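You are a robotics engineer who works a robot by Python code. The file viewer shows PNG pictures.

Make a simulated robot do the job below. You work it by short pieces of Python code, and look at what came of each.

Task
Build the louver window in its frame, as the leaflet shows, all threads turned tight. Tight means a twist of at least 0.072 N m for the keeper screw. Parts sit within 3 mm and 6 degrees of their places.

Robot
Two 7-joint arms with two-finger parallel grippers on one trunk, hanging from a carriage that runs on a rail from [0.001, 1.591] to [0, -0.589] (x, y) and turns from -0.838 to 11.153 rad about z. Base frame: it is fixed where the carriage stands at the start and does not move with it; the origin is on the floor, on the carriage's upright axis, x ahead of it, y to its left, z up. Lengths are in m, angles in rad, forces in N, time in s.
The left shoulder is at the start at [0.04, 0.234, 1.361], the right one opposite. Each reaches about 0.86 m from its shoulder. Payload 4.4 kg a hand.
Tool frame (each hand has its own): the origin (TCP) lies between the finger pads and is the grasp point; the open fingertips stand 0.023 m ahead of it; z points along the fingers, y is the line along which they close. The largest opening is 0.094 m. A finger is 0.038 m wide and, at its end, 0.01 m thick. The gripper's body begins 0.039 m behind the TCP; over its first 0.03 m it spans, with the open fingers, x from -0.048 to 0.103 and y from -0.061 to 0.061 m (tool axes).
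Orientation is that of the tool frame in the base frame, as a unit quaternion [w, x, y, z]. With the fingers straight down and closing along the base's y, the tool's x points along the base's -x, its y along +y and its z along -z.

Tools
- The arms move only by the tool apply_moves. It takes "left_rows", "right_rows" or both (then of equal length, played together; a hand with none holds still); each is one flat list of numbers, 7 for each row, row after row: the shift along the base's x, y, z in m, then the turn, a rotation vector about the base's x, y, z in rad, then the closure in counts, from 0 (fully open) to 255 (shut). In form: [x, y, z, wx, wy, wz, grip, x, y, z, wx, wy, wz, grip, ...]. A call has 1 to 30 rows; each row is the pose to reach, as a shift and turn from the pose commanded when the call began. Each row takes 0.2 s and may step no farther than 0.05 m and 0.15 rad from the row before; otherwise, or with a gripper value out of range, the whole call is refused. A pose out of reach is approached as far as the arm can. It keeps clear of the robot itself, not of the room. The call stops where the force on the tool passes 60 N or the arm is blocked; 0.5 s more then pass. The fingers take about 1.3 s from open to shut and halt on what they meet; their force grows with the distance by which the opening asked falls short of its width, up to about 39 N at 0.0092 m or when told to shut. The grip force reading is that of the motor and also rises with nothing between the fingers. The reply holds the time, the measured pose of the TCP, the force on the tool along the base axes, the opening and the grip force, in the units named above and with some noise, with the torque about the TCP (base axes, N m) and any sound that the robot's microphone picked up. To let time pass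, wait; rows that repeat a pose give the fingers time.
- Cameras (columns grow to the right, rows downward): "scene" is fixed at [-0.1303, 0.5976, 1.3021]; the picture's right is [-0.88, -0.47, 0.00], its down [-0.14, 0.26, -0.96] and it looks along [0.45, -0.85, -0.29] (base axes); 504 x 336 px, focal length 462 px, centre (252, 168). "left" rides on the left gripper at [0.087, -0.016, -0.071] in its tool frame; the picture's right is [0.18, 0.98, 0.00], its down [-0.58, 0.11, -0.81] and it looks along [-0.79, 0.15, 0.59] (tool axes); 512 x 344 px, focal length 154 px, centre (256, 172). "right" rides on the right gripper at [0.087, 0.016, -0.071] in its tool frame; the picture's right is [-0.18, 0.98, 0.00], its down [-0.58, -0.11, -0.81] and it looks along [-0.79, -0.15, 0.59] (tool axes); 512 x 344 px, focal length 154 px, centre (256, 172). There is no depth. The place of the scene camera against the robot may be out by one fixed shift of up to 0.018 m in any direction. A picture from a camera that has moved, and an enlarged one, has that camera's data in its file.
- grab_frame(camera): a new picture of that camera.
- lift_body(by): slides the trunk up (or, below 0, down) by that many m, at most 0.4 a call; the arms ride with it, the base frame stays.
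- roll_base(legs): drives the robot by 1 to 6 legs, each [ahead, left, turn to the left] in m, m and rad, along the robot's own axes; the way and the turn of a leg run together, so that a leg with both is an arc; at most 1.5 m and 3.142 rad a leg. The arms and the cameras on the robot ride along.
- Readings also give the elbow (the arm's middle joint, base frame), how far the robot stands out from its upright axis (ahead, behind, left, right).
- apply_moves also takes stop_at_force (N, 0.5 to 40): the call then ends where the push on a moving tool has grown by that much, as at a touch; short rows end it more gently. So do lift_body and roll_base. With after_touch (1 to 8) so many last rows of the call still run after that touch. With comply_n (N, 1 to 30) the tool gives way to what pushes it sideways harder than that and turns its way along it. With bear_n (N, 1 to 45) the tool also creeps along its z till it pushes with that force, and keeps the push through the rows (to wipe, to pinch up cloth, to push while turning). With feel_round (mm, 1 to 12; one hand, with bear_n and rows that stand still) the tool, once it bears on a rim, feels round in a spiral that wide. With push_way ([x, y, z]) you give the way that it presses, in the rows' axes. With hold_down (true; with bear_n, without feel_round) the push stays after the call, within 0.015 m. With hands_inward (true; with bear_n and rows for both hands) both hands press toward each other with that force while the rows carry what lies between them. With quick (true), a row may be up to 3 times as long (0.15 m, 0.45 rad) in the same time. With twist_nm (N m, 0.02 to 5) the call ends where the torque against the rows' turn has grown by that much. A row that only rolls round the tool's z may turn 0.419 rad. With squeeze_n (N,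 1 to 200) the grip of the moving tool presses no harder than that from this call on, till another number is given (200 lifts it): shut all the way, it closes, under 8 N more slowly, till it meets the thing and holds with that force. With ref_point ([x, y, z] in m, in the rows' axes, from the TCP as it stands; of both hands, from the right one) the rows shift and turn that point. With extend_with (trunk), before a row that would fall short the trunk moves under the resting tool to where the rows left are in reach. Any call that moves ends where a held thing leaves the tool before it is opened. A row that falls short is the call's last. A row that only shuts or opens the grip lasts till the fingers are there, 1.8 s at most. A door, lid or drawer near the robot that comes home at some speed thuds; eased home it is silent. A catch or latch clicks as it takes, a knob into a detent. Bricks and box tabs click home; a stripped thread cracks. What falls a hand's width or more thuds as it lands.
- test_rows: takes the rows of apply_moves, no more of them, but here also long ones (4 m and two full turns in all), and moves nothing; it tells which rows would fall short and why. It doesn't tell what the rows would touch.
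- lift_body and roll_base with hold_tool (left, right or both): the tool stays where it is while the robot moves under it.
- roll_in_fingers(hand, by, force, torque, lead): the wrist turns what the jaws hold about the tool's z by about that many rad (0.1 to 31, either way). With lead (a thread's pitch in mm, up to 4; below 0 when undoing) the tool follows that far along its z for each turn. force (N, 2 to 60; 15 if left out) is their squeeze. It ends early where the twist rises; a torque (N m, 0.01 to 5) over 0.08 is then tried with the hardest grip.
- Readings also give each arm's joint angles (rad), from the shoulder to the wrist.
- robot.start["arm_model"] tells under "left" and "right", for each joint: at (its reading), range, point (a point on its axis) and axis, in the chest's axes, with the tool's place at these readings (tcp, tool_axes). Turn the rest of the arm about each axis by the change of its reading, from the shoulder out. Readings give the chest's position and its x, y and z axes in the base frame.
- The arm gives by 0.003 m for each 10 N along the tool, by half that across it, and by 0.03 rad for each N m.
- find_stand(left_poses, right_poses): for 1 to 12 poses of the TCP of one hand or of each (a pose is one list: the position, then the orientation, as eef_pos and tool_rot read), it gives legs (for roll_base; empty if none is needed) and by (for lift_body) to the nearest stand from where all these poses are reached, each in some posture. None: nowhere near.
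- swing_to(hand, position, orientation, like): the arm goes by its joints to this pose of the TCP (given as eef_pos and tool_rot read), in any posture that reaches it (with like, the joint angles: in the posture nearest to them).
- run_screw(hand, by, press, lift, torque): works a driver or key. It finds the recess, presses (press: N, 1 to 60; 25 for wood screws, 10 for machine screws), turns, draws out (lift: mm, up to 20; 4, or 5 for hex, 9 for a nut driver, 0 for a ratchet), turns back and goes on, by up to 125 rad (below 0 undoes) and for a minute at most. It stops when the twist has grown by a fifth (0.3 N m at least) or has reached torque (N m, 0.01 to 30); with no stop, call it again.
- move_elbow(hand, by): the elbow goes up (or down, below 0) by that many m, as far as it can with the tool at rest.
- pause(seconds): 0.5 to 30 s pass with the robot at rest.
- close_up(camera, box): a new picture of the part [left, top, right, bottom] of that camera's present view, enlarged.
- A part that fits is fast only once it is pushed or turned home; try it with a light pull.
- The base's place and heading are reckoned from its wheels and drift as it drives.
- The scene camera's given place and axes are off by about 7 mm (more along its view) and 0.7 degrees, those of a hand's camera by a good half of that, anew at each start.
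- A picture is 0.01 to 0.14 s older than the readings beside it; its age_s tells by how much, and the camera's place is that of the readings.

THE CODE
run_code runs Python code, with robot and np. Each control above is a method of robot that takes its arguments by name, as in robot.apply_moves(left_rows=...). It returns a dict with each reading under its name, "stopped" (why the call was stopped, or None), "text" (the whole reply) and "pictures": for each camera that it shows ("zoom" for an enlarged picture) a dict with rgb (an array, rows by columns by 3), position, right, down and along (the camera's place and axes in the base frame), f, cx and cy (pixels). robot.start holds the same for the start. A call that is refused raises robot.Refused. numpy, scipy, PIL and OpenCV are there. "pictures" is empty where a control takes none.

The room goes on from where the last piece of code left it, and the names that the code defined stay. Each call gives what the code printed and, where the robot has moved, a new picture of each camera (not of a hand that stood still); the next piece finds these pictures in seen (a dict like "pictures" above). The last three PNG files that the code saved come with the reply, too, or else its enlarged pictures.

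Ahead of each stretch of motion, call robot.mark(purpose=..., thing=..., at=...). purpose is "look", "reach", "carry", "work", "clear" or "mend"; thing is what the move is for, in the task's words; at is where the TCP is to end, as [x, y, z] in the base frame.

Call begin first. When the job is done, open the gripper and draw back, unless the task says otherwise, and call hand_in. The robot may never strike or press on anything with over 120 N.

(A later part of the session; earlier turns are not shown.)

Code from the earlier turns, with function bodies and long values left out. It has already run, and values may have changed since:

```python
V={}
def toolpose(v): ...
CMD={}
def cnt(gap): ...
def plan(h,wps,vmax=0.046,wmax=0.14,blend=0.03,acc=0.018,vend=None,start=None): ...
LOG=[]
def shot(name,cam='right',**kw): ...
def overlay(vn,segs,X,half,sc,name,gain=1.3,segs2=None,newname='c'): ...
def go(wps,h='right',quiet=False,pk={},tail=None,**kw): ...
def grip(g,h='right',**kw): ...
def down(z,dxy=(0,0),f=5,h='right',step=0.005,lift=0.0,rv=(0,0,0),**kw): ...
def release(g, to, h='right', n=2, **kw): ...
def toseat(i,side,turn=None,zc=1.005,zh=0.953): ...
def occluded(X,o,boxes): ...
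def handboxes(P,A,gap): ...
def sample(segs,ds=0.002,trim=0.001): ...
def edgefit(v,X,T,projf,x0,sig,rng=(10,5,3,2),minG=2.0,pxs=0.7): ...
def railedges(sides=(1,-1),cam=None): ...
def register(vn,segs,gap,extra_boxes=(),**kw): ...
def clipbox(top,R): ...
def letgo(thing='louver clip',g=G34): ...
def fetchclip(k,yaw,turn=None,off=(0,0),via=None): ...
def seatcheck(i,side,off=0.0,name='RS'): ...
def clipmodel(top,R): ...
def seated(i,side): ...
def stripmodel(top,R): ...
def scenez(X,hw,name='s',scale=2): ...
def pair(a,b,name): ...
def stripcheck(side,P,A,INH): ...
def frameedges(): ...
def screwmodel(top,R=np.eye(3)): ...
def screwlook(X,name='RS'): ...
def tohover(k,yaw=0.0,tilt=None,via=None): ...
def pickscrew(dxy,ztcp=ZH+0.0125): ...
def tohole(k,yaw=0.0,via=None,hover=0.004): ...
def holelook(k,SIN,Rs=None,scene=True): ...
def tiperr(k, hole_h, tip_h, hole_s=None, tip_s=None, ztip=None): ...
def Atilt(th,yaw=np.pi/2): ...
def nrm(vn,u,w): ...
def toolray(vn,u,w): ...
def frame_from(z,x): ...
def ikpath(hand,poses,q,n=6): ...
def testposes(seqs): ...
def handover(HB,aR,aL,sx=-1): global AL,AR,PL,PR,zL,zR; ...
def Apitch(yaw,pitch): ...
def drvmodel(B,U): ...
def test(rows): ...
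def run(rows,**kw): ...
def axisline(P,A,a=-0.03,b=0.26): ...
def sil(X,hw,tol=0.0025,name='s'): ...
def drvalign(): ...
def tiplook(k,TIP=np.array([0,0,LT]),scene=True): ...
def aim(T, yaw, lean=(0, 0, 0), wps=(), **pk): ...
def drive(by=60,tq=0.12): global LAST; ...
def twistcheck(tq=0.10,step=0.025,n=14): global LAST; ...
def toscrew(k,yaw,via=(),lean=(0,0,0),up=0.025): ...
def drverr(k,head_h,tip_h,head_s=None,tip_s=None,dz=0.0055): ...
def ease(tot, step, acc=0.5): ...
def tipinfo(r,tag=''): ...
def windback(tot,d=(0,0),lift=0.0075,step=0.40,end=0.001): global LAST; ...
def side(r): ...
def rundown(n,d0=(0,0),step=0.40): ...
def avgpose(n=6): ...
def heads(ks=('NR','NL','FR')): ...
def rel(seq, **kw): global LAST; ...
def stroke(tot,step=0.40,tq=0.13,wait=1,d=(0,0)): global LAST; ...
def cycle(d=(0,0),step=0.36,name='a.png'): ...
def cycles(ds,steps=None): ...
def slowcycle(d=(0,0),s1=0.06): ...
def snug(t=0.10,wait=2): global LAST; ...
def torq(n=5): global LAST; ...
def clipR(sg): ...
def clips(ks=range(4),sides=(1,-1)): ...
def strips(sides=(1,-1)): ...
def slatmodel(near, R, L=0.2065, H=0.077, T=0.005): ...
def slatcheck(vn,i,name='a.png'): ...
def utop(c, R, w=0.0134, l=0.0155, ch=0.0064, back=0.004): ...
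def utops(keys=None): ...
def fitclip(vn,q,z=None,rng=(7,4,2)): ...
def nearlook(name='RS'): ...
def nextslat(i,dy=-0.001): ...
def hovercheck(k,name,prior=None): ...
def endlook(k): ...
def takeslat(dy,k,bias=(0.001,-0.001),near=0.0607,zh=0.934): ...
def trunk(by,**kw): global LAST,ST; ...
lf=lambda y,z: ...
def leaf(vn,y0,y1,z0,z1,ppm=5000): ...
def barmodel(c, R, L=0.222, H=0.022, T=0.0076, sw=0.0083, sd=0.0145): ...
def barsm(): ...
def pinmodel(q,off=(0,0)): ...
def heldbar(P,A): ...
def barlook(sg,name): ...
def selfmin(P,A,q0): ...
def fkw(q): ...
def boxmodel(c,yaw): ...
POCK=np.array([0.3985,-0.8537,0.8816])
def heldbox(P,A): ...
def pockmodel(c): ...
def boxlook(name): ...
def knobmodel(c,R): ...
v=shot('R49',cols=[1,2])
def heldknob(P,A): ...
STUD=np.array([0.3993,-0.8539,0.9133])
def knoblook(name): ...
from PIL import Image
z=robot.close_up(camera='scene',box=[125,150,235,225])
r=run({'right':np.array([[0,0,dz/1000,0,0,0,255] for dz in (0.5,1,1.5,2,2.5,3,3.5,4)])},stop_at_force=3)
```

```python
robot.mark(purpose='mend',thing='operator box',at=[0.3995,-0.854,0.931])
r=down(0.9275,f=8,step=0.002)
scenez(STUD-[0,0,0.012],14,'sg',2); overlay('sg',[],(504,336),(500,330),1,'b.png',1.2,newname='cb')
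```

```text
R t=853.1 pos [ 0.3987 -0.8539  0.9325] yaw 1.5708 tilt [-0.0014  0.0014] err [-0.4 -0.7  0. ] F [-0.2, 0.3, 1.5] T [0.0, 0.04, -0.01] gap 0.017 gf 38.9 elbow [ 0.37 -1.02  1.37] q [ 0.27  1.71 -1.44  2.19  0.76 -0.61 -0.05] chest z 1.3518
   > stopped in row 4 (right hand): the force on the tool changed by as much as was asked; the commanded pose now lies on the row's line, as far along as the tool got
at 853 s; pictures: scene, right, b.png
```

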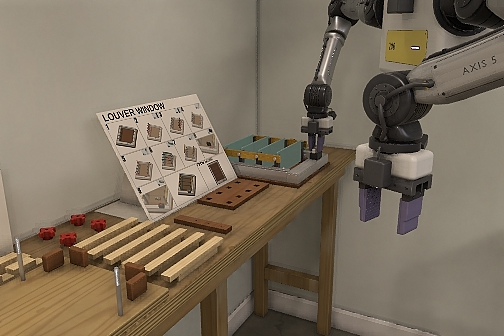

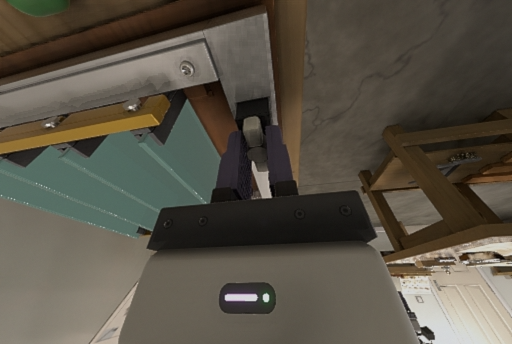

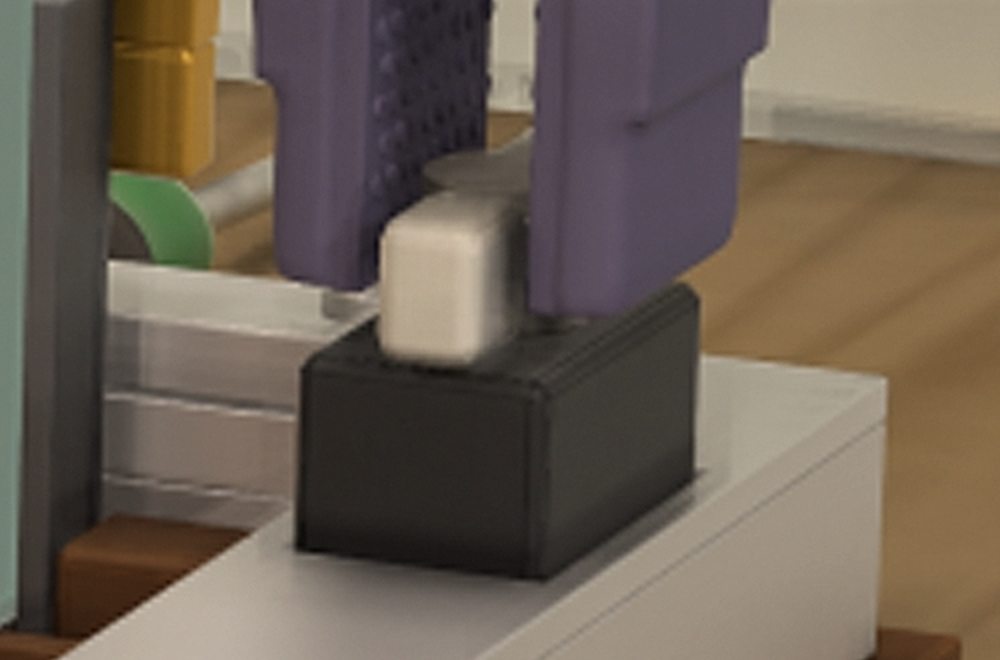

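```python
robot.mark(purpose='mend',thing='operator box',at=[0.3995,-0.854,0.931])
r=run({'right':np.array([[0,0,dz/1000,0,0,0,255] for dz in (2,6,10)])})
r=down(0.925,f=12,step=0.004)
scenez(STUD-[0,0,0.012],14,'sg',2); overlay('sg',[],(504,336),(500,330),1,'b.png',1.2,newname='cb')
```

```text
R t=854.1 pos [ 0.4001 -0.8541  0.9415] yaw 1.5708 tilt [-0.0014  0.0014] err [ 1.  -0.9 -1. ] F [0.2, 0.4, -0.7] T [0.01, -0.02, 0.0] gap 0.017 gf 38.8 elbow [ 0.37 -1.02  1.38] q [ 0.27  1.74 -1.43  2.21  0.77 -0.61 -0.06] chest z 1.3519
R t=855.7 pos [ 0.3984 -0.8535  0.931 ] yaw 1.5708 tilt [-0.0014  0.0014] err [-0.7 -0.3  0. ] F [0.1, 0.2, 0.4] T [0.02, -0.01, 0.02] gap 0.017 gf 38.5 elbow [ 0.37 -1.02  1.37] q [ 0.26  1.71 -1.43  2.19  0.75 -0.61 -0.05] chest z 1.3518
   > stopped in row 5 (right hand): the force on the tool changed by as much as was asked; the commanded pose now lies on the row's line, as far along as the tool got
at 856 s; pictures: scene, b.png
```

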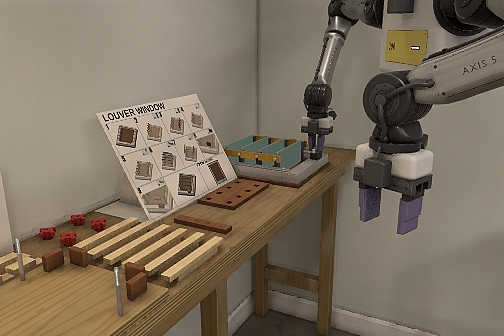

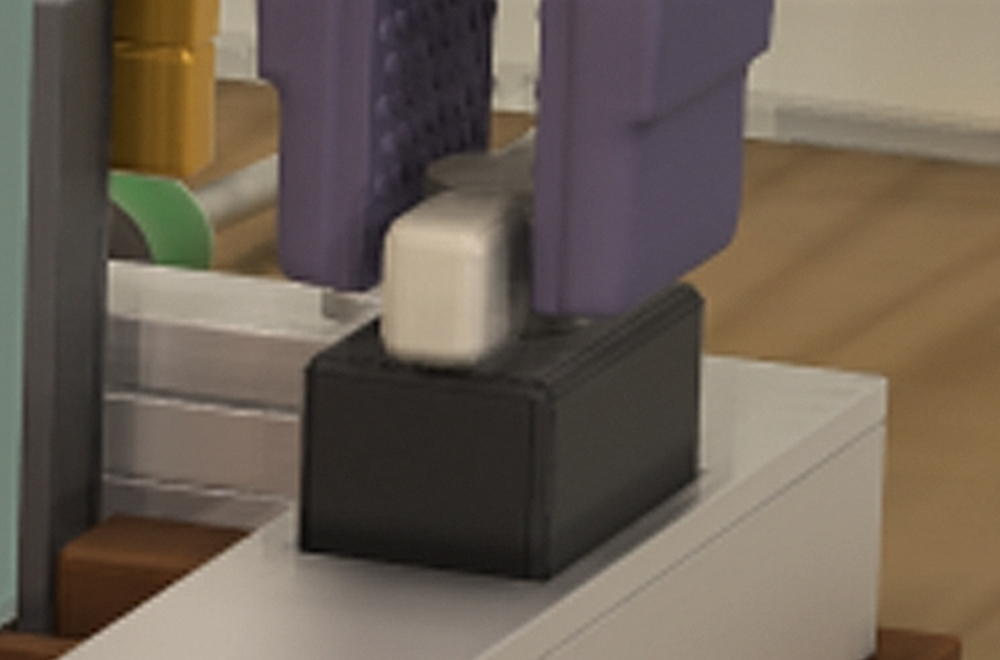

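```python
import linecache
print(knoblook.__code__.co_filename, boxlook.__code__.co_filename, pockmodel.__code__.co_filename, knobmodel.__code__.co_filename)
ks=[k for k in linecache.cache if k.startswith(knoblook.__code__.co_filename[:4])]
print(len(ks),ks[-5:])
```

```text
code228 code222 code222 code227
242 ['code237', 'code238', 'code239', 'code240', 'code241']
at 856 s; pictures: none, as the robot has not moved
```

```python
print([(l['time_s'],x) for l in LOG for x in l['text'].split('\n') if x.startswith('heard')])
for l in LOG[-22:]:
    print(l['time_s'],l['right_eef_pos'],l['right_force'],l['right_ft_torque'],l['right_finger_gap'],[x[:60] for x in l['text'].split('\n') if x.startswith(('heard','stopped'))])
for nm in ('R46','R47'):
    P_,A_=toolpose(V[nm]); print(nm,P_, type(V[nm]), V[nm].keys())
overlay('R46',pockmodel(POCK),(530,630),(170,150),3,'a.png',1.2,newname='ca')
overlay('R47',pockmodel(POCK),(530,630),(170,150),3,'b.png',1.2,newname='ca')
```

```text
[(830.1, 'heard: snap'), (847.4, 'heard: snap'), (848.3, 'heard: pop')]
813.3 [0.5596, -0.7999, 1.0489] [0.2, 0.2, -0.4] [0.04, 0.01, 0.0] 0.0427 []
820.7 [0.4734, -0.3588, 0.9195] [-0.3, -0.4, 0.1] [-0.03, 0.0, -0.01] 0.0427 []
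822.9 [0.4706, -0.3552, 0.8717] [-0.1, -0.3, -0.5] [0.01, 0.01, -0.01] 0.0376 []
823.9 [0.4706, -0.3552, 0.8716] [0.3, -1.0, -0.3] [-0.07, -0.02, 0.01] 0.0272 []
828.3 [0.3985, -0.8441, 0.9184] [0.8, 0.3, -0.9] [0.01, 0.02, 0.0] 0.0271 []
830.1 [0.3987, -0.8429, 0.9088] [-0.6, 0.7, 0.2] [0.0, 0.0, 0.0] 0.0271 ['heard: snap', 'stopped in row 6 (right hand): the force on the tool changed']
831.3 [0.3987, -0.8429, 0.9088] [-0.5, -1.1, -0.2] [-0.01, 0.01, 0.06] 0.0271 ['stopped in row 3 (right hand): the force on the tool changed']
832.0 [0.4, -0.8419, 0.909] [-0.1, -0.1, 0.5] [0.01, -0.02, -0.02] 0.0381 []
836.1 [0.5512, -0.3536, 0.8974] [0.2, -0.2, -0.4] [-0.02, 0.04, 0.04] 0.0277 []
837.7 [0.5509, -0.355, 0.8687] [0.3, 0.7, -0.5] [0.01, 0.01, 0.02] 0.0277 []
838.5 [0.5535, -0.3527, 0.8685] [-0.3, 0.1, -0.2] [0.02, 0.0, 0.04] 0.017 []
843.0 [0.3976, -0.8542, 0.9471] [0.2, -0.1, -0.8] [0.02, 0.0, 0.01] 0.017 []
844.5 [0.3994, -0.8526, 0.9433] [-0.9, -0.5, 1.4] [0.03, 0.01, 0.0] 0.017 ['stopped in row 5 (right hand): the force on the tool changed']
844.9 [0.3994, -0.8533, 0.9436] [0.1, -0.1, 0.3] [0.0, 0.01, 0.0] 0.017 []
845.5 [0.3988, -0.8539, 0.9432] [-0.1, 0.3, 0.1] [0.0, 0.0, 0.05] 0.017 []
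847.4 [0.3997, -0.8545, 0.9311] [0.8, -1.5, 0.8] [0.0, 0.02, -0.02] 0.017 ['heard: snap', 'stopped in row 6 (right hand): the force on the tool changed']
848.3 [0.3995, -0.8542, 0.9311] [0.2, -0.3, -0.4] [0.0, -0.01, 0.01] 0.017 ['heard: pop', 'stopped in row 2 (right hand): the force on the tool changed']
849.7 [0.3986, -0.8542, 0.9318] [0.1, -1.2, -0.9] [-0.04, 0.02, 0.03] 0.017 ['stopped in row 4 (right hand): the force on the tool changed']
851.6 [0.3995, -0.8534, 0.9343] [0.5, -0.1, -1.1] [0.01, 0.0, 0.03] 0.017 []
853.1 [0.3987, -0.8539, 0.9325] [-0.2, 0.3, 1.5] [0.0, 0.04, -0.01] 0.017 ['stopped in row 4 (right hand): the force on the tool changed']
854.1 [0.4001, -0.8541, 0.9415] [0.2, 0.4, -0.7] [0.01, -0.02, 0.0] 0.017 []
855.7 [0.3984, -0.8535, 0.931] [0.1, 0.2, 0.4] [0.02, -0.01, 0.02] 0.017 ['stopped in row 5 (right hand): the force on the tool changed']
R46 [ 0.3996 -0.8439  0.909 ] <class 'dict'> dict_keys(['pos', 'right', 'down', 'along', 'f', 'cx', 'cy', 'w', 'h', 'im', 'cam', 'raw'])
R47 [ 0.3996 -0.8439  0.909 ] <class 'dict'> dict_keys(['pos', 'right', 'down', 'along', 'f', 'cx', 'cy', 'w', 'h', 'im', 'cam', 'raw'])
at 856 s; pictures: a.png, b.png
```

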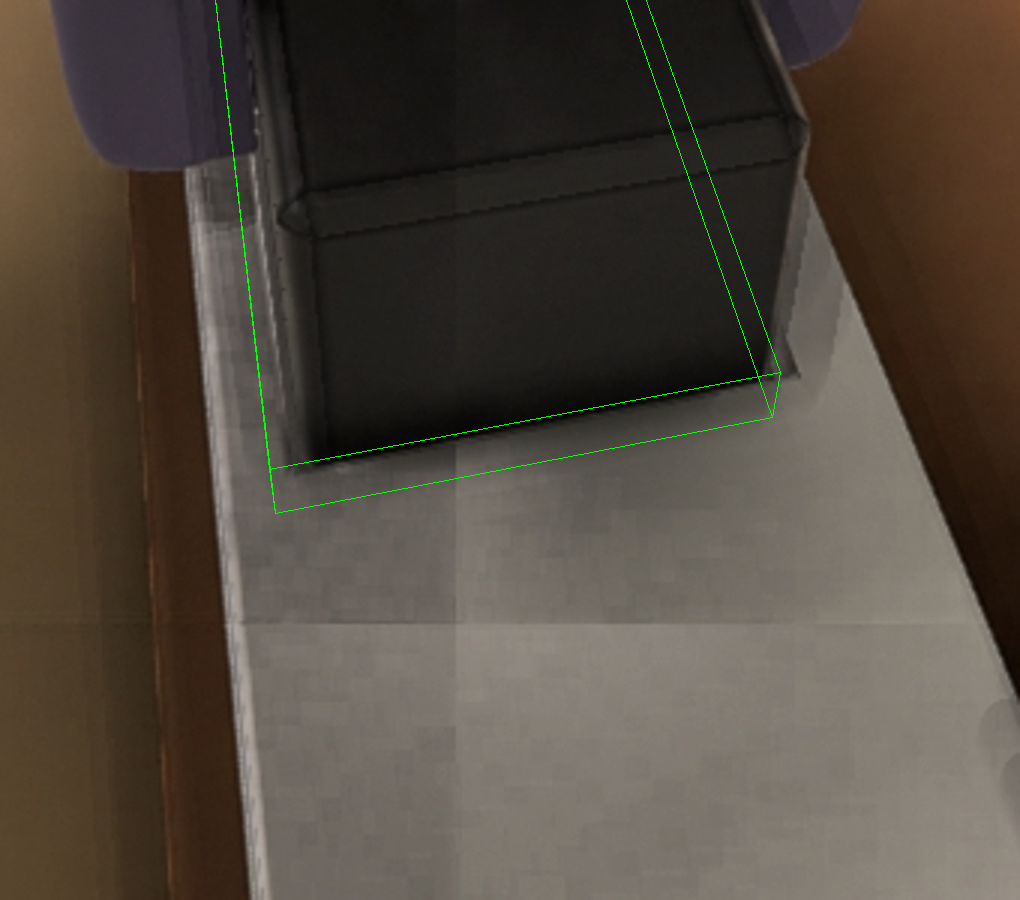

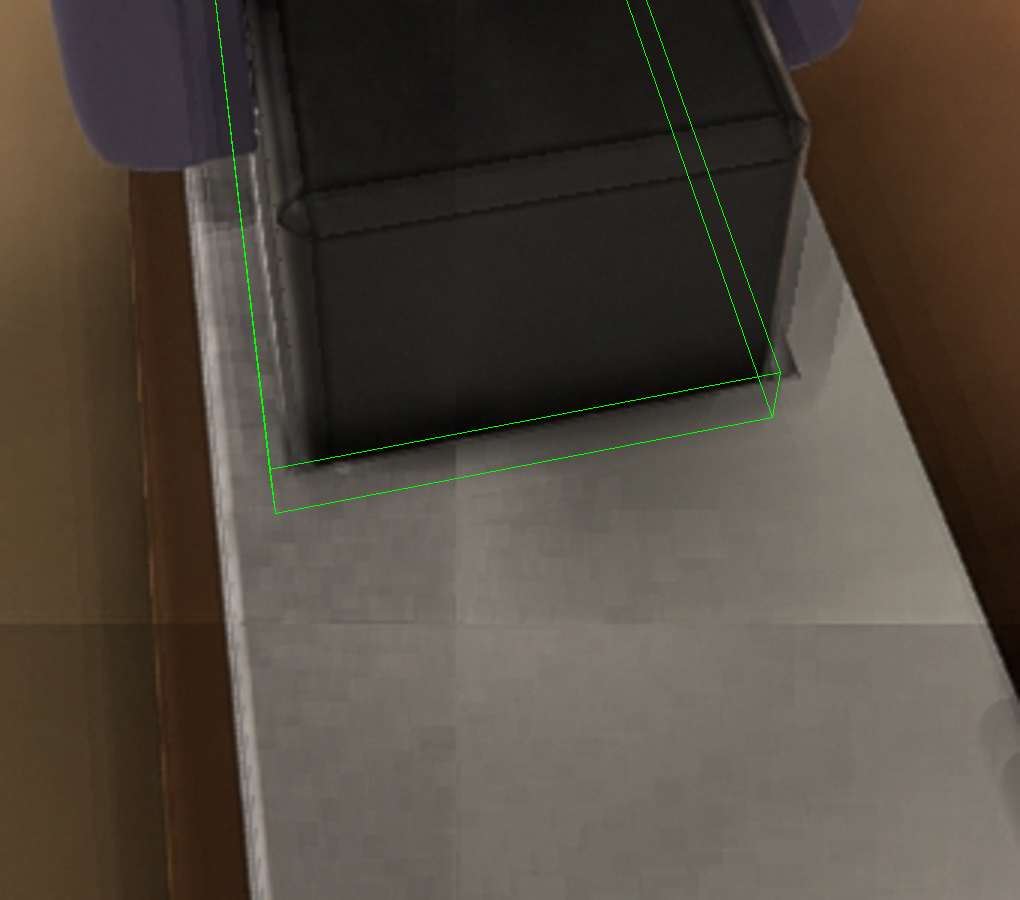

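```python
p=CMD['right'][0]
robot.mark(purpose='mend',thing='operator box',at=[p[0],p[1],0.909])
r=grip(cnt(0.037),quiet=True)
r=down(0.9095,f=5,step=0.005)
if not r['stopped']:
    r=grip(255,squeeze_n=200)
    r=down(0.9035,f=9,step=0.003)
scenez(STUD-[0,0,0.012],14,'sg',2); overlay('sg',[],(504,336),(500,330),1,'b.png',1.2,newname='cb')
```

```text
R t=857.9 pos [ 0.4002 -0.8532  0.9094] yaw 1.5708 tilt [-0.0014  0.0014] err [ 1.1  0.  -0.1] F [-0.6, 0.2, 0.6] T [0.02, 0.02, -0.01] gap 0.0369 gf 0.1 elbow [ 0.37 -1.02  1.35] q [ 0.26  1.66 -1.44  2.13  0.72 -0.6  -0.03] chest z 1.352
R t=858.9 pos [ 0.4002 -0.8533  0.9095] yaw 1.5708 tilt [-0.0014  0.0014] err [ 1.1 -0.1  0. ] F [0.2, -0.2, -0.3] T [0.0, 0.02, 0.0] gap 0.0272 gf 38.5 elbow [ 0.37 -1.02  1.35] q [ 0.26  1.66 -1.44  2.13  0.72 -0.6  -0.03] chest z 1.3519
   > left_mean force: [0.31, 0.13, 0.01]
   > right_mean force: [-0.09, -0.1, 0.08]
R t=860.0 pos [ 0.3986 -0.8538  0.91  ] yaw 1.5708 tilt [-0.0028  0.    ] err [-0.5 -0.6  0.5] F [1.3, -2.6, 0.7] T [-0.01, 0.02, 0.0] gap 0.0272 gf 39.1 elbow [ 0.37 -1.02  1.35] q [ 0.25  1.66 -1.44  2.14  0.72 -0.6  -0.03] chest z 1.3519
   > heard: snap
   > stopped in row 3 (right hand): the force on the tool changed by as much as was asked; the commanded pose now lies on the row's line, as far along as the tool got
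at 860 s; pictures: scene, right, b.png
```

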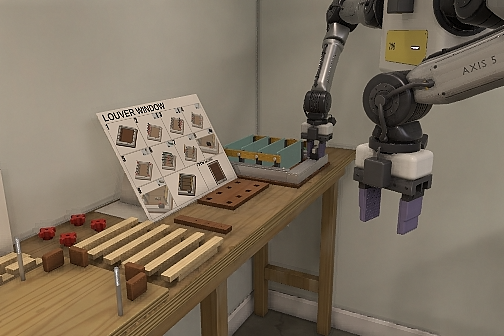

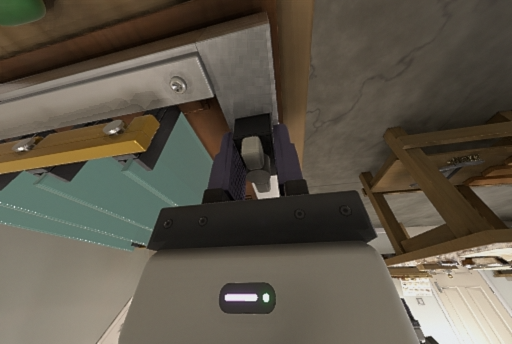

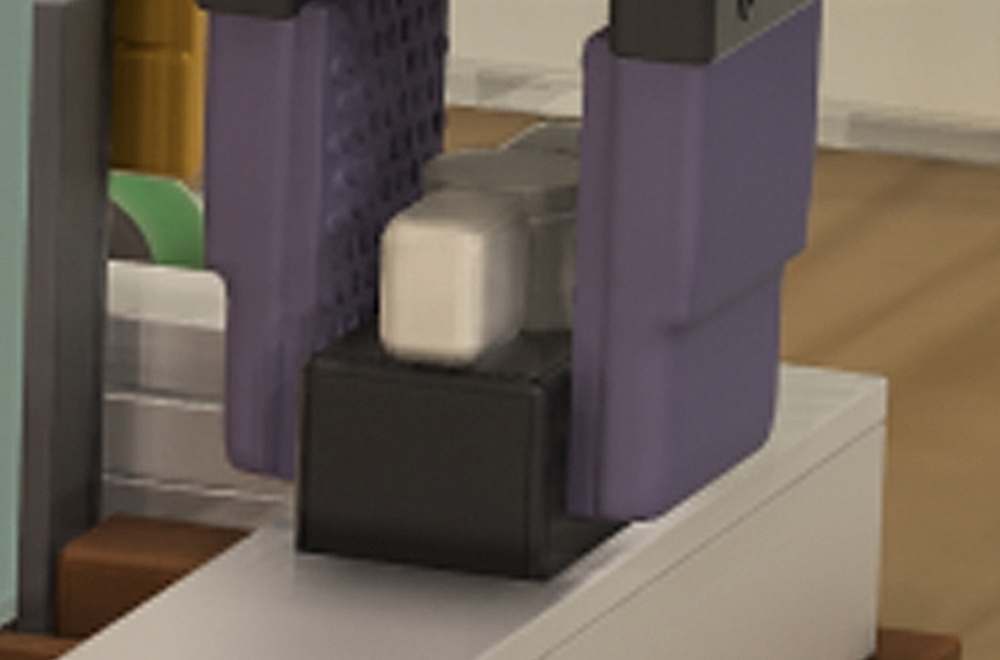

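```python
p=CMD['right'][0]; E=np.array([0.33,-0.84,1.04])
robot.mark(purpose='clear',thing='operator box and wing knob',at=list(E))
r=grip(cnt(0.039),quiet=True)
print([x for x in r['text'].split('\n') if x.startswith(('heard','stopped'))])
r=go([(p+[0,0,0.06],None,None),(E,None,cnt(0.055))],pk=dict(blend=0.02,vmax=0.04,acc=0.012))
scenez(STUD-[0,0,0.012],14,'sg',2); overlay('sg',[],(504,336),(500,330),1,'a.png',1.2,newname='cb')
z=robot.close_up(camera='scene',box=[215,120,340,203])
Image.fromarray(z['pictures']['zoom']['rgb']).resize((1375,913),Image.LANCZOS).save('b.png')
v=shot('R95'); v['im'].resize((1536,int(1536*v['im'].size[1]/v['im'].size[0]))).save('c.png')
```

```text
[]
right hand would fall short: row 6, 7 (row 6: joint 4 at its end (1 is at the shoulder); short by 0.014 m and 0.0 rad; the last pose is in reach with the trunk moved by 0.05 m; with extend_with the robot looks for a place from which the rows are in reach)
Traceback (most recent call last):
  File "code245", line 5, in <module>
    r=go([(p+[0,0,0.06],None,None),(E,None,cnt(0.055))],pk=dict(blend=0.02,vmax=0.04,acc=0.012))
  File "code26", line 12, in go
    return run({h:rows},quiet=quiet,**kw)
  File "code97", line 14, in run
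    if not test(rows): raise RuntimeError('rows fall short; nothing moved')
                       ^^^^^^^^^^^^^^^^^^^^^^^^^^^^^^^^^^^^^^^^^^^^^^^^^^^^
RuntimeError: rows fall short; nothing moved
at 861 s; pictures: scene, right
```

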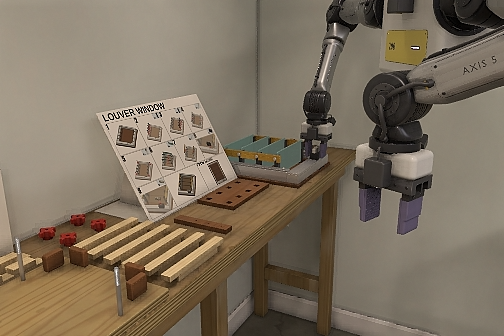

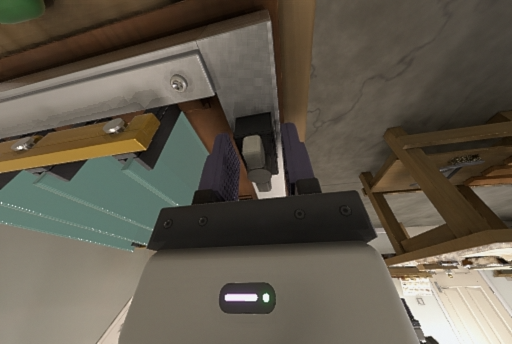

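```python
p=CMD['right'][0]; ok=None
for E in ([0.35,-0.87,1.04],[0.37,-0.87,1.04],[0.385,-0.87,1.04],[0.40,-0.87,1.04]):
    E=np.array(E); rows=plan('right',[(p+[0,0,0.06],None,None),(E,None,cnt(0.055))],blend=0.02,vmax=0.04,acc=0.012)
    if test({'right':rows}): ok=E; break
print(ok)
robot.mark(purpose='clear',thing='operator box and wing knob',at=list(ok))
r=run({'right':rows})
scenez(STUD-[0,0,0.012],14,'sg',2); overlay('sg',[],(504,336),(500,330),1,'a.png',1.2,newname='cb')
z=robot.close_up(camera='scene',box=[215,120,340,203])
Image.fromarray(z['pictures']['zoom']['rgb']).resize((1375,913),Image.LANCZOS).save('b.png')
v=shot('R95'); v['im'].resize((1536,int(1536*v['im'].size[1]/v['im'].size[0]))).save('c.png')
```

```text
[ 0.35 -0.87  1.04]
R t=862.5 pos [ 0.3503 -0.871   1.0392] yaw 1.5708 tilt [ 0.0014 -0.0042] err [ 0.3 -1.  -0.8] F [-0.4, -0.3, 0.2] T [0.03, -0.01, -0.03] gap 0.0549 gf 0.2 elbow [ 0.32 -1.01  1.5 ] q [ 0.26  2.06 -1.48  2.48  0.73 -0.52 -0.03] chest z 1.3519
R95 tool [ 0.3506 -0.8714  1.0399] yaw 1.5717 tilt [ 0.0041 -0.0023] err [ 0.6 -1.4 -0.1]
at 863 s; pictures: scene, right, a.png, b.png, c.png
```

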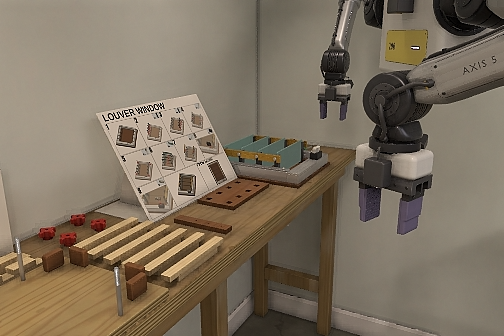

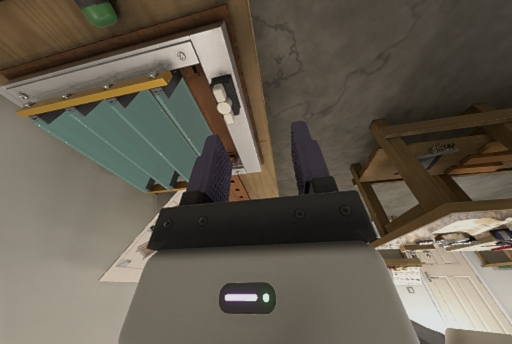

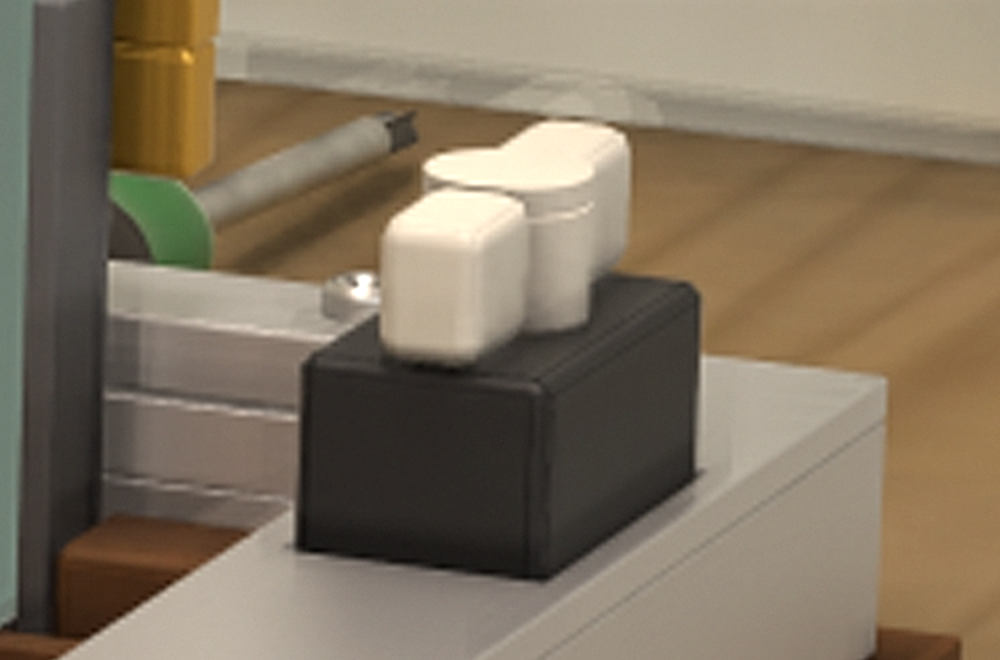

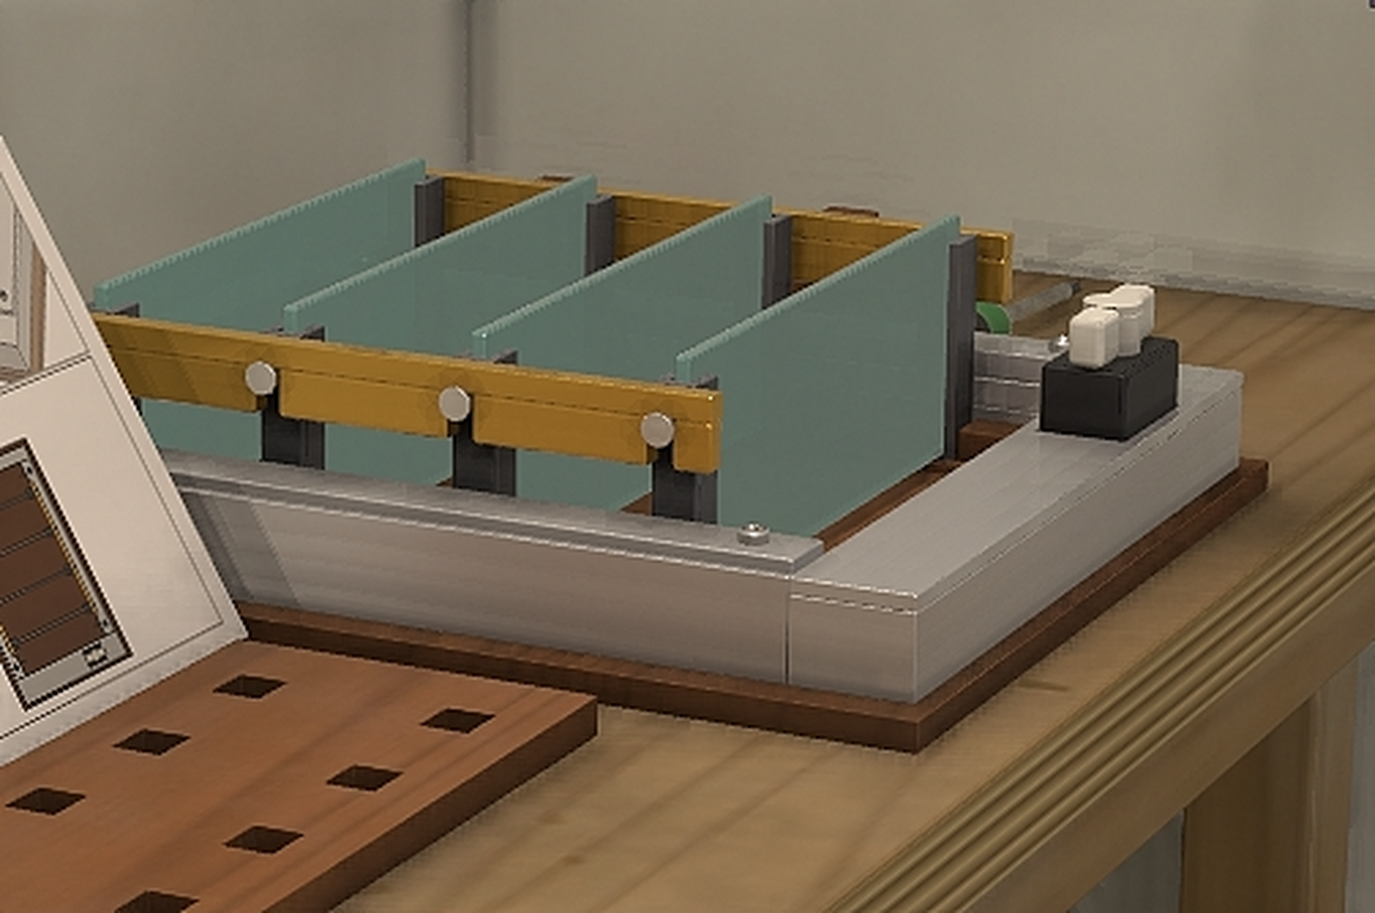

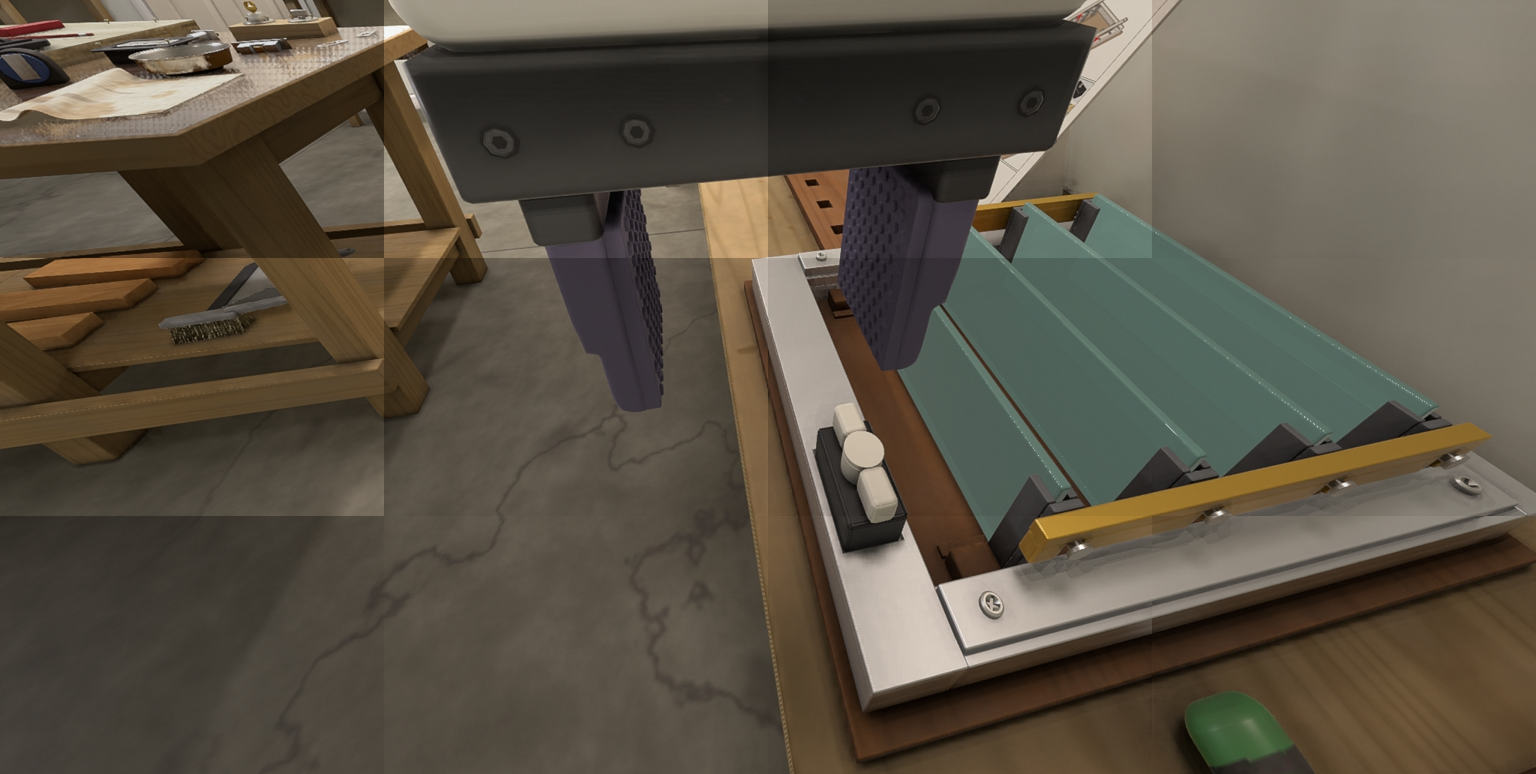

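```python
for l in LOG:
    if 640<l['time_s']<815:
        print(l['time_s'],'R',l['right_eef_pos'],l['right_force'],l['right_finger_gap'],[x[:50] for x in l['text'].split('\n') if x.startswith(('heard','stopped'))])
```

```text
644.8 R [0.6923, -0.6707, 1.0805] [-0.7, -0.7, 9.3] 0.0283 []
648.7 R [0.6928, -0.6704, 1.0805] [-1.5, -0.5, 8.4] 0.0283 []
654.8 R [0.4351, -0.6655, 1.0889] [0.3, 0.3, -1.1] 0.0283 []
655.5 R [0.437, -0.6667, 1.0851] [0.6, -0.1, -1.6] 0.0283 []
658.4 R [0.437, -0.6646, 1.0811] [-1.7, 0.0, 8.5] 0.0283 []
659.9 R [0.437, -0.6667, 1.0812] [-0.5, 0.1, 5.4] 0.0283 []
661.5 R [0.4384, -0.6662, 1.0822] [-0.9, -0.1, 4.2] 0.0283 []
663.0 R [0.4385, -0.6659, 1.0821] [-0.4, -0.1, 8.3] 0.0283 []
667.1 R [0.4368, -0.6662, 1.0797] [0.0, -0.6, 7.7] 0.0283 []
668.4 R [0.4372, -0.6664, 1.081] [-0.5, -0.7, 8.2] 0.0283 []
669.9 R [0.437, -0.6648, 1.0807] [0.0, -1.1, 7.0] 0.0283 []
675.1 R [0.4372, -0.6645, 1.0807] [-1.1, 0.1, 4.7] 0.0283 []
677.4 R [0.4384, -0.6657, 1.0797] [-0.8, -0.6, 5.3] 0.0283 []
683.6 R [0.398, -0.4408, 1.0977] [0.8, 0.5, -0.6] 0.0283 []
686.1 R [0.3977, -0.4411, 1.098] [-1.5, -1.5, -1.4] 0.0283 []
687.1 R [0.3984, -0.4407, 1.098] [-0.8, 0.5, 0.8] 0.0475 []
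690.7 R [0.3993, -0.451, 1.0877] [-0.1, 0.8, 0.2] 0.0475 []
692.0 R [0.3991, -0.4514, 1.0848] [-2.2, -0.5, 0.1] 0.0312 []
693.0 R [0.4012, -0.4502, 1.0853] [0.1, -0.5, 0.5] 0.0312 []
698.4 R [0.5184, -0.974, 0.892] [-0.3, -0.5, -0.8] 0.0312 []
700.9 R [0.5213, -0.9734, 0.8681] [0.3, -0.3, -0.2] 0.0312 ['stopped in row 8 (right hand): the force on the to']
701.6 R [0.5213, -0.9734, 0.8681] [-1.3, 0.0, 0.1] 0.043 []
705.2 R [0.6, -1.0134, 0.9986] [-0.2, 0.8, -0.6] 0.0317 []
706.7 R [0.6218, -1.0146, 0.9095] [-0.8, -1.3, 0.3] 0.0236 []
708.0 R [0.6212, -1.0146, 0.9104] [0.3, -0.9, 0.2] 0.0048 []
712.6 R [0.6606, -0.8311, 1.0036] [-0.7, -1.2, -1.3] 0.0047 []
714.0 R [0.6607, -0.8301, 0.9841] [-0.7, 0.5, -1.3] 0.0047 []
717.6 R [0.6595, -0.8301, 0.926] [1.0, -0.7, -0.4] 0.0047 ['stopped in row 15 (right hand): the force on the t']
718.3 R [0.6595, -0.8301, 0.9259] [0.7, 0.0, 1.2] 0.0242 []
722.3 R [0.6224, -1.0493, 0.9106] [0.4, 0.7, -0.1] 0.0242 []
723.8 R [0.6216, -1.0518, 0.9111] [0.9, 1.0, 0.7] 0.0046 []
728.4 R [0.598, -0.8311, 1.0027] [0.0, -0.3, -0.9] 0.0045 []
729.2 R [0.595, -0.8296, 0.9998] [-0.5, 0.7, -0.8] 0.0045 []
731.1 R [0.595, -0.8314, 0.9853] [-0.6, 0.3, -1.4] 0.0045 []
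734.7 R [0.5975, -0.8312, 0.9247] [0.1, 0.5, 0.8] 0.0045 ['stopped in row 15 (right hand): the force on the t']
735.7 R [0.5974, -0.8311, 0.9247] [-0.7, 0.4, 0.0] 0.0242 []
739.8 R [0.6218, -1.0889, 0.9109] [0.3, 0.2, -0.2] 0.0242 []
741.1 R [0.6211, -1.0872, 0.9123] [-0.3, 0.6, 0.1] 0.0047 []
745.6 R [0.5319, -0.8307, 1.0054] [-0.9, 0.4, -1.6] 0.0047 []
746.2 R [0.5331, -0.8308, 1.0021] [0.6, -0.6, -0.8] 0.0047 []
747.8 R [0.5308, -0.8313, 0.9881] [0.7, 0.2, -0.4] 0.0047 []
751.8 R [0.5328, -0.8311, 0.9268] [-0.8, -0.4, -0.2] 0.0047 ['stopped in row 15 (right hand): the force on the t']
752.5 R [0.5328, -0.8311, 0.9268] [-0.7, -0.7, 0.2] 0.0238 []
756.6 R [0.6205, -1.1217, 0.9126] [-0.1, 0.5, 1.0] 0.0238 []
757.4 R [0.6217, -1.1237, 0.9099] [0.3, 0.1, 0.8] 0.0047 []
762.0 R [0.469, -0.8285, 1.0043] [1.0, 0.3, -0.5] 0.0044 []
763.9 R [0.4691, -0.829, 0.9848] [-0.1, -0.4, -1.4] 0.0044 []
767.1 R [0.4673, -0.8291, 0.9461] [-0.8, 2.3, -0.9] 0.0044 []
768.5 R [0.4691, -0.83, 0.9377] [-0.6, 1.8, -1.1] 0.0044 ['stopped in row 5 (right hand): the force on the to']
770.0 R [0.4666, -0.832, 0.9284] [-0.4, 0.2, 1.4] 0.0044 []
770.8 R [0.4669, -0.8315, 0.9284] [0.0, -0.3, 0.0] 0.0245 []
776.5 R [0.4431, -1.0711, 0.9001] [-0.3, 0.7, -0.8] 0.0225 []
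778.8 R [0.4454, -1.072, 0.871] [1.0, 0.2, -0.1] 0.0074 []
782.7 R [0.5651, -0.9007, 0.9567] [0.0, 0.5, -0.7] 0.0073 []
784.5 R [0.565, -0.9019, 0.9427] [-0.6, 0.3, -0.7] 0.0073 []
786.3 R [0.5651, -0.8998, 0.9307] [0.2, -1.2, 1.2] 0.0073 ['stopped in row 6 (right hand): the force on the to']
787.0 R [0.5651, -0.8998, 0.9307] [-0.9, 0.2, -0.2] 0.0214 []
791.2 R [0.4044, -1.0844, 0.8679] [-0.8, 0.3, 0.1] 0.0214 []
792.2 R [0.4044, -1.0845, 0.868] [0.3, 0.0, 0.0] 0.0077 []
794.0 R [0.4267, -1.0236, 0.9868] [0.3, -0.5, -0.5] 0.0001 ['stopped in row 7 (right hand): the held thing left']
796.0 R [0.4035, -1.0829, 0.8685] [0.1, 0.1, 0.2] 0.0214 []
797.0 R [0.4025, -1.0838, 0.8665] [-0.4, -0.5, -0.3] 0.0077 []
798.5 R [0.4028, -1.0802, 0.8752] [0.5, -0.7, -0.3] 0.0077 []
800.6 R [0.4308, -1.0199, 0.9801] [-0.4, -0.2, -1.3] 0.0077 []
804.2 R [0.5626, -0.6756, 0.9558] [0.3, 0.5, -0.7] 0.0077 []
806.1 R [0.5656, -0.6752, 0.9436] [0.7, -0.7, -1.1] 0.0077 []
806.8 R [0.5656, -0.6743, 0.9438] [-0.1, -0.6, -1.8] 0.0077 []
808.5 R [0.5654, -0.675, 0.9282] [-0.8, 0.9, 0.6] 0.0077 ['stopped: the force on the tool changed by as much ']
809.4 R [0.5654, -0.675, 0.9281] [0.2, 0.5, -0.7] 0.0219 []
810.6 R [0.5655, -0.6747, 0.9782] [-0.1, 0.0, -0.5] 0.0219 []
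813.3 R [0.5596, -0.7999, 1.0489] [0.2, 0.2, -0.4] 0.0427 []
at 863 s; pictures: none, as the robot has not moved
```

```python
z=robot.close_up(camera='scene',box=[150,130,234,186])
Image.fromarray(z['pictures']['zoom']['rgb']).resize((1344,896),Image.LANCZOS).save('a.png')
z=robot.close_up(camera='scene',box=[222,130,306,186])
Image.fromarray(z['pictures']['zoom']['rgb']).resize((1344,896),Image.LANCZOS).save('b.png')
z=robot.close_up(camera='right',box=[0,30,240,190])
Image.fromarray(z['pictures']['zoom']['rgb']).rotate(180).resize((1344,896),Image.LANCZOS).save('c.png')
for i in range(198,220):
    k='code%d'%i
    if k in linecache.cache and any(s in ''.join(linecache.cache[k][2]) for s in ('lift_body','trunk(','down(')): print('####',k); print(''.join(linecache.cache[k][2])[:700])
```

```text
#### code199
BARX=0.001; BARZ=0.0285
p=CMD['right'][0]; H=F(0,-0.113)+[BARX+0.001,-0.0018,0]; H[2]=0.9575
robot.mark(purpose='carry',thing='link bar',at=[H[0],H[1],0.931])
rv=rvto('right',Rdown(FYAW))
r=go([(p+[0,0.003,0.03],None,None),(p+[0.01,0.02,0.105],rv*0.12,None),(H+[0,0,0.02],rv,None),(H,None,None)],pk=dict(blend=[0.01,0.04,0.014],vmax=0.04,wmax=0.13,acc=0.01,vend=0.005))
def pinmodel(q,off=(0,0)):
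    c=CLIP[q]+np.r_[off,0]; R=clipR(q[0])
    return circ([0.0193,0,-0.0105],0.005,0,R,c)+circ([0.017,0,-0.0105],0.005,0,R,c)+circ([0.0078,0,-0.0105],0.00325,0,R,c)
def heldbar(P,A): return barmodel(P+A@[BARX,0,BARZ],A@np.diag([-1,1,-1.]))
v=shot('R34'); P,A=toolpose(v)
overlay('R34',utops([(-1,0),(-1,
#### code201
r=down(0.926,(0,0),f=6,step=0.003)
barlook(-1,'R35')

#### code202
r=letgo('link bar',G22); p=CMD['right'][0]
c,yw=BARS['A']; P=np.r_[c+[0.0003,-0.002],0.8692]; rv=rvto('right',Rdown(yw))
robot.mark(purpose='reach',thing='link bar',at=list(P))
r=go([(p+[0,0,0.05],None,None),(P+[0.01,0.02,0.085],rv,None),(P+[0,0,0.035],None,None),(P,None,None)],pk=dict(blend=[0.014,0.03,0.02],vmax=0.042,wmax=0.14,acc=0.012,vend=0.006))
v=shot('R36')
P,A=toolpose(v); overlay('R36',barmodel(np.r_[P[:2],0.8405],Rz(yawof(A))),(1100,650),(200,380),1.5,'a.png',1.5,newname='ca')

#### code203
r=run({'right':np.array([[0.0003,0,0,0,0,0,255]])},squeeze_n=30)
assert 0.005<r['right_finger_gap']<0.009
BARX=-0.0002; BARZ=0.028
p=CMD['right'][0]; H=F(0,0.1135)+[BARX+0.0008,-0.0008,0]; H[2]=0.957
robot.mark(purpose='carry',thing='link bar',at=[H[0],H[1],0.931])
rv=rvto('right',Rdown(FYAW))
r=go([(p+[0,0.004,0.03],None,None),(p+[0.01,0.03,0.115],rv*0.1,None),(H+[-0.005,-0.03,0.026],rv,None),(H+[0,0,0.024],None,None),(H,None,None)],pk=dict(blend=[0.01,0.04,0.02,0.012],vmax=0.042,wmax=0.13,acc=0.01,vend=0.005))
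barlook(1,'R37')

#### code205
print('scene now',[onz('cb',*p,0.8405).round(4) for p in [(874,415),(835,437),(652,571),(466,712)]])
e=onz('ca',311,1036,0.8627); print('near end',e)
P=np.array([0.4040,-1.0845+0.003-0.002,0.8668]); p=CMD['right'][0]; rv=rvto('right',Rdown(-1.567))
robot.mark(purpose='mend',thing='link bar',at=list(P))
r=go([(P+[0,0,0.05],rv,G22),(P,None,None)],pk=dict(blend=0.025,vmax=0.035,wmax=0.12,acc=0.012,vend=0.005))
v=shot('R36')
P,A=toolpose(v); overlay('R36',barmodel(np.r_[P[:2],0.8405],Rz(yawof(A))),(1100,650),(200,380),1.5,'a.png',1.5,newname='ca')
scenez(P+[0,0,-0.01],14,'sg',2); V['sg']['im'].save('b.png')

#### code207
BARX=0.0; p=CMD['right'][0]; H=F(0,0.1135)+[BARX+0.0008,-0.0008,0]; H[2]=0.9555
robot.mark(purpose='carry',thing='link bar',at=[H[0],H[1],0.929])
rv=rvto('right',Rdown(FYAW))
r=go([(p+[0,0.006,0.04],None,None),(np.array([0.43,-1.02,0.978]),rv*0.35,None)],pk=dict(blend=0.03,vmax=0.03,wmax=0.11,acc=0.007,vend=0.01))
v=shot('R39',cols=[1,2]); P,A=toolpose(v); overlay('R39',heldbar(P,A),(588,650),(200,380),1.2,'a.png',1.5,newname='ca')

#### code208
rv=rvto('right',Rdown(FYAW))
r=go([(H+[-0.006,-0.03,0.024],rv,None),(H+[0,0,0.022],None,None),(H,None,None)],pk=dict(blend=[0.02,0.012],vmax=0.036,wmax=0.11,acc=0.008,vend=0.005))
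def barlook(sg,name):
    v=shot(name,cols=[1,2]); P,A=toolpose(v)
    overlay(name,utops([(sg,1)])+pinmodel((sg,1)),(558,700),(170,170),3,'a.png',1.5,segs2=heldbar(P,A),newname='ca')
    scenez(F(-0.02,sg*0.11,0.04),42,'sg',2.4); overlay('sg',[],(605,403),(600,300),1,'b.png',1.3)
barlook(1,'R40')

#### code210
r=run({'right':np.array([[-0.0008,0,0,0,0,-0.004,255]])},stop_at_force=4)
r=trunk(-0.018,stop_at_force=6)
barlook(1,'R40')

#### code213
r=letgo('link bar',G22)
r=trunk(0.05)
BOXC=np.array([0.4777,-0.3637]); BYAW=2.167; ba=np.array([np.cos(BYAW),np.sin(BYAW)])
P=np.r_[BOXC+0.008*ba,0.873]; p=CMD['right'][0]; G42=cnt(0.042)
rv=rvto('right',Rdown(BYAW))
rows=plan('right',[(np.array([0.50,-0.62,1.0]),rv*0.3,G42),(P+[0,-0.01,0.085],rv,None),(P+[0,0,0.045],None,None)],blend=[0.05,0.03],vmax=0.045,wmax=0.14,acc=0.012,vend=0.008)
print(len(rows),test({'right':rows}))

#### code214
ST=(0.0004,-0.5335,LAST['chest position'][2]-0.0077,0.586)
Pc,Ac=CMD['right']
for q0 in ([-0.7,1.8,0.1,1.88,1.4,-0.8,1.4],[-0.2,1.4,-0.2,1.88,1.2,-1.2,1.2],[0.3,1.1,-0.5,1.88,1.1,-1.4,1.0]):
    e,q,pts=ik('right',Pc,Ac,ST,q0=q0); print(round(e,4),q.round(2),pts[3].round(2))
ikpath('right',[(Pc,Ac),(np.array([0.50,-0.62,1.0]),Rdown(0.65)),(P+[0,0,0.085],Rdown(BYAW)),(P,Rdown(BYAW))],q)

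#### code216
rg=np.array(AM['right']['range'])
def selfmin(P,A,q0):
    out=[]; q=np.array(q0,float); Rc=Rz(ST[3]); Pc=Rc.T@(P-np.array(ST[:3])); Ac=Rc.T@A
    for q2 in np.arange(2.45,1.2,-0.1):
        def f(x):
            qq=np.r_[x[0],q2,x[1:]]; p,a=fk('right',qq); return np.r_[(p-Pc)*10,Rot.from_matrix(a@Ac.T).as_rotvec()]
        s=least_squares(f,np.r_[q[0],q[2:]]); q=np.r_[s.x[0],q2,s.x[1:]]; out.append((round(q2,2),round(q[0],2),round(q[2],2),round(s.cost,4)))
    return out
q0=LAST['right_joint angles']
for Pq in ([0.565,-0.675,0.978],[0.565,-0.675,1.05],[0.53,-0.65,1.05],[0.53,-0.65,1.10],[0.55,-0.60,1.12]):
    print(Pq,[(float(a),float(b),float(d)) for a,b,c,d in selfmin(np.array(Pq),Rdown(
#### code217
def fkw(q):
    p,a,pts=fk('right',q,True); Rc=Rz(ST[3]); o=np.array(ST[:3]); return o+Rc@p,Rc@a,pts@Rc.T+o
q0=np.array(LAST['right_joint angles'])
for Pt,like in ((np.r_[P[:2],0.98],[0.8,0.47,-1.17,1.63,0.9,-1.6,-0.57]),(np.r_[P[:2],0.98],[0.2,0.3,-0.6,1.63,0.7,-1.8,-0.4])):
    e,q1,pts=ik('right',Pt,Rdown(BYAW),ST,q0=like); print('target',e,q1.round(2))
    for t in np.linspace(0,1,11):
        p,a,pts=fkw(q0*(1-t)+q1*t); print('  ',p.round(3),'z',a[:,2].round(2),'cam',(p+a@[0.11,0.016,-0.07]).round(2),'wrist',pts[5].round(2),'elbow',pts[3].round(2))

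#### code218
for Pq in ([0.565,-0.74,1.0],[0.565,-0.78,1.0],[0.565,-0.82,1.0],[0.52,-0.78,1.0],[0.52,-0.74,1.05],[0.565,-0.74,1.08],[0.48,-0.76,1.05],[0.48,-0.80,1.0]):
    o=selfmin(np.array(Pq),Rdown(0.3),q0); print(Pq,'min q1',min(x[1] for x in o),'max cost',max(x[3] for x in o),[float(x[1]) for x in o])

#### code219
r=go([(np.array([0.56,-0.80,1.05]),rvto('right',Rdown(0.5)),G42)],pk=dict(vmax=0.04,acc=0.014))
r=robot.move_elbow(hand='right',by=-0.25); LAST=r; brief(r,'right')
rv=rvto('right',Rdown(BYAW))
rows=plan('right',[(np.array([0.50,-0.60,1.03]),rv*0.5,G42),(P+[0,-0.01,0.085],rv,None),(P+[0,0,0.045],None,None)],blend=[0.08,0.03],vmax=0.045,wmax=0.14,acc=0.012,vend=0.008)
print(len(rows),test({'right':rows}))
at 863 s; pictures: a.png, b.png, c.png
```

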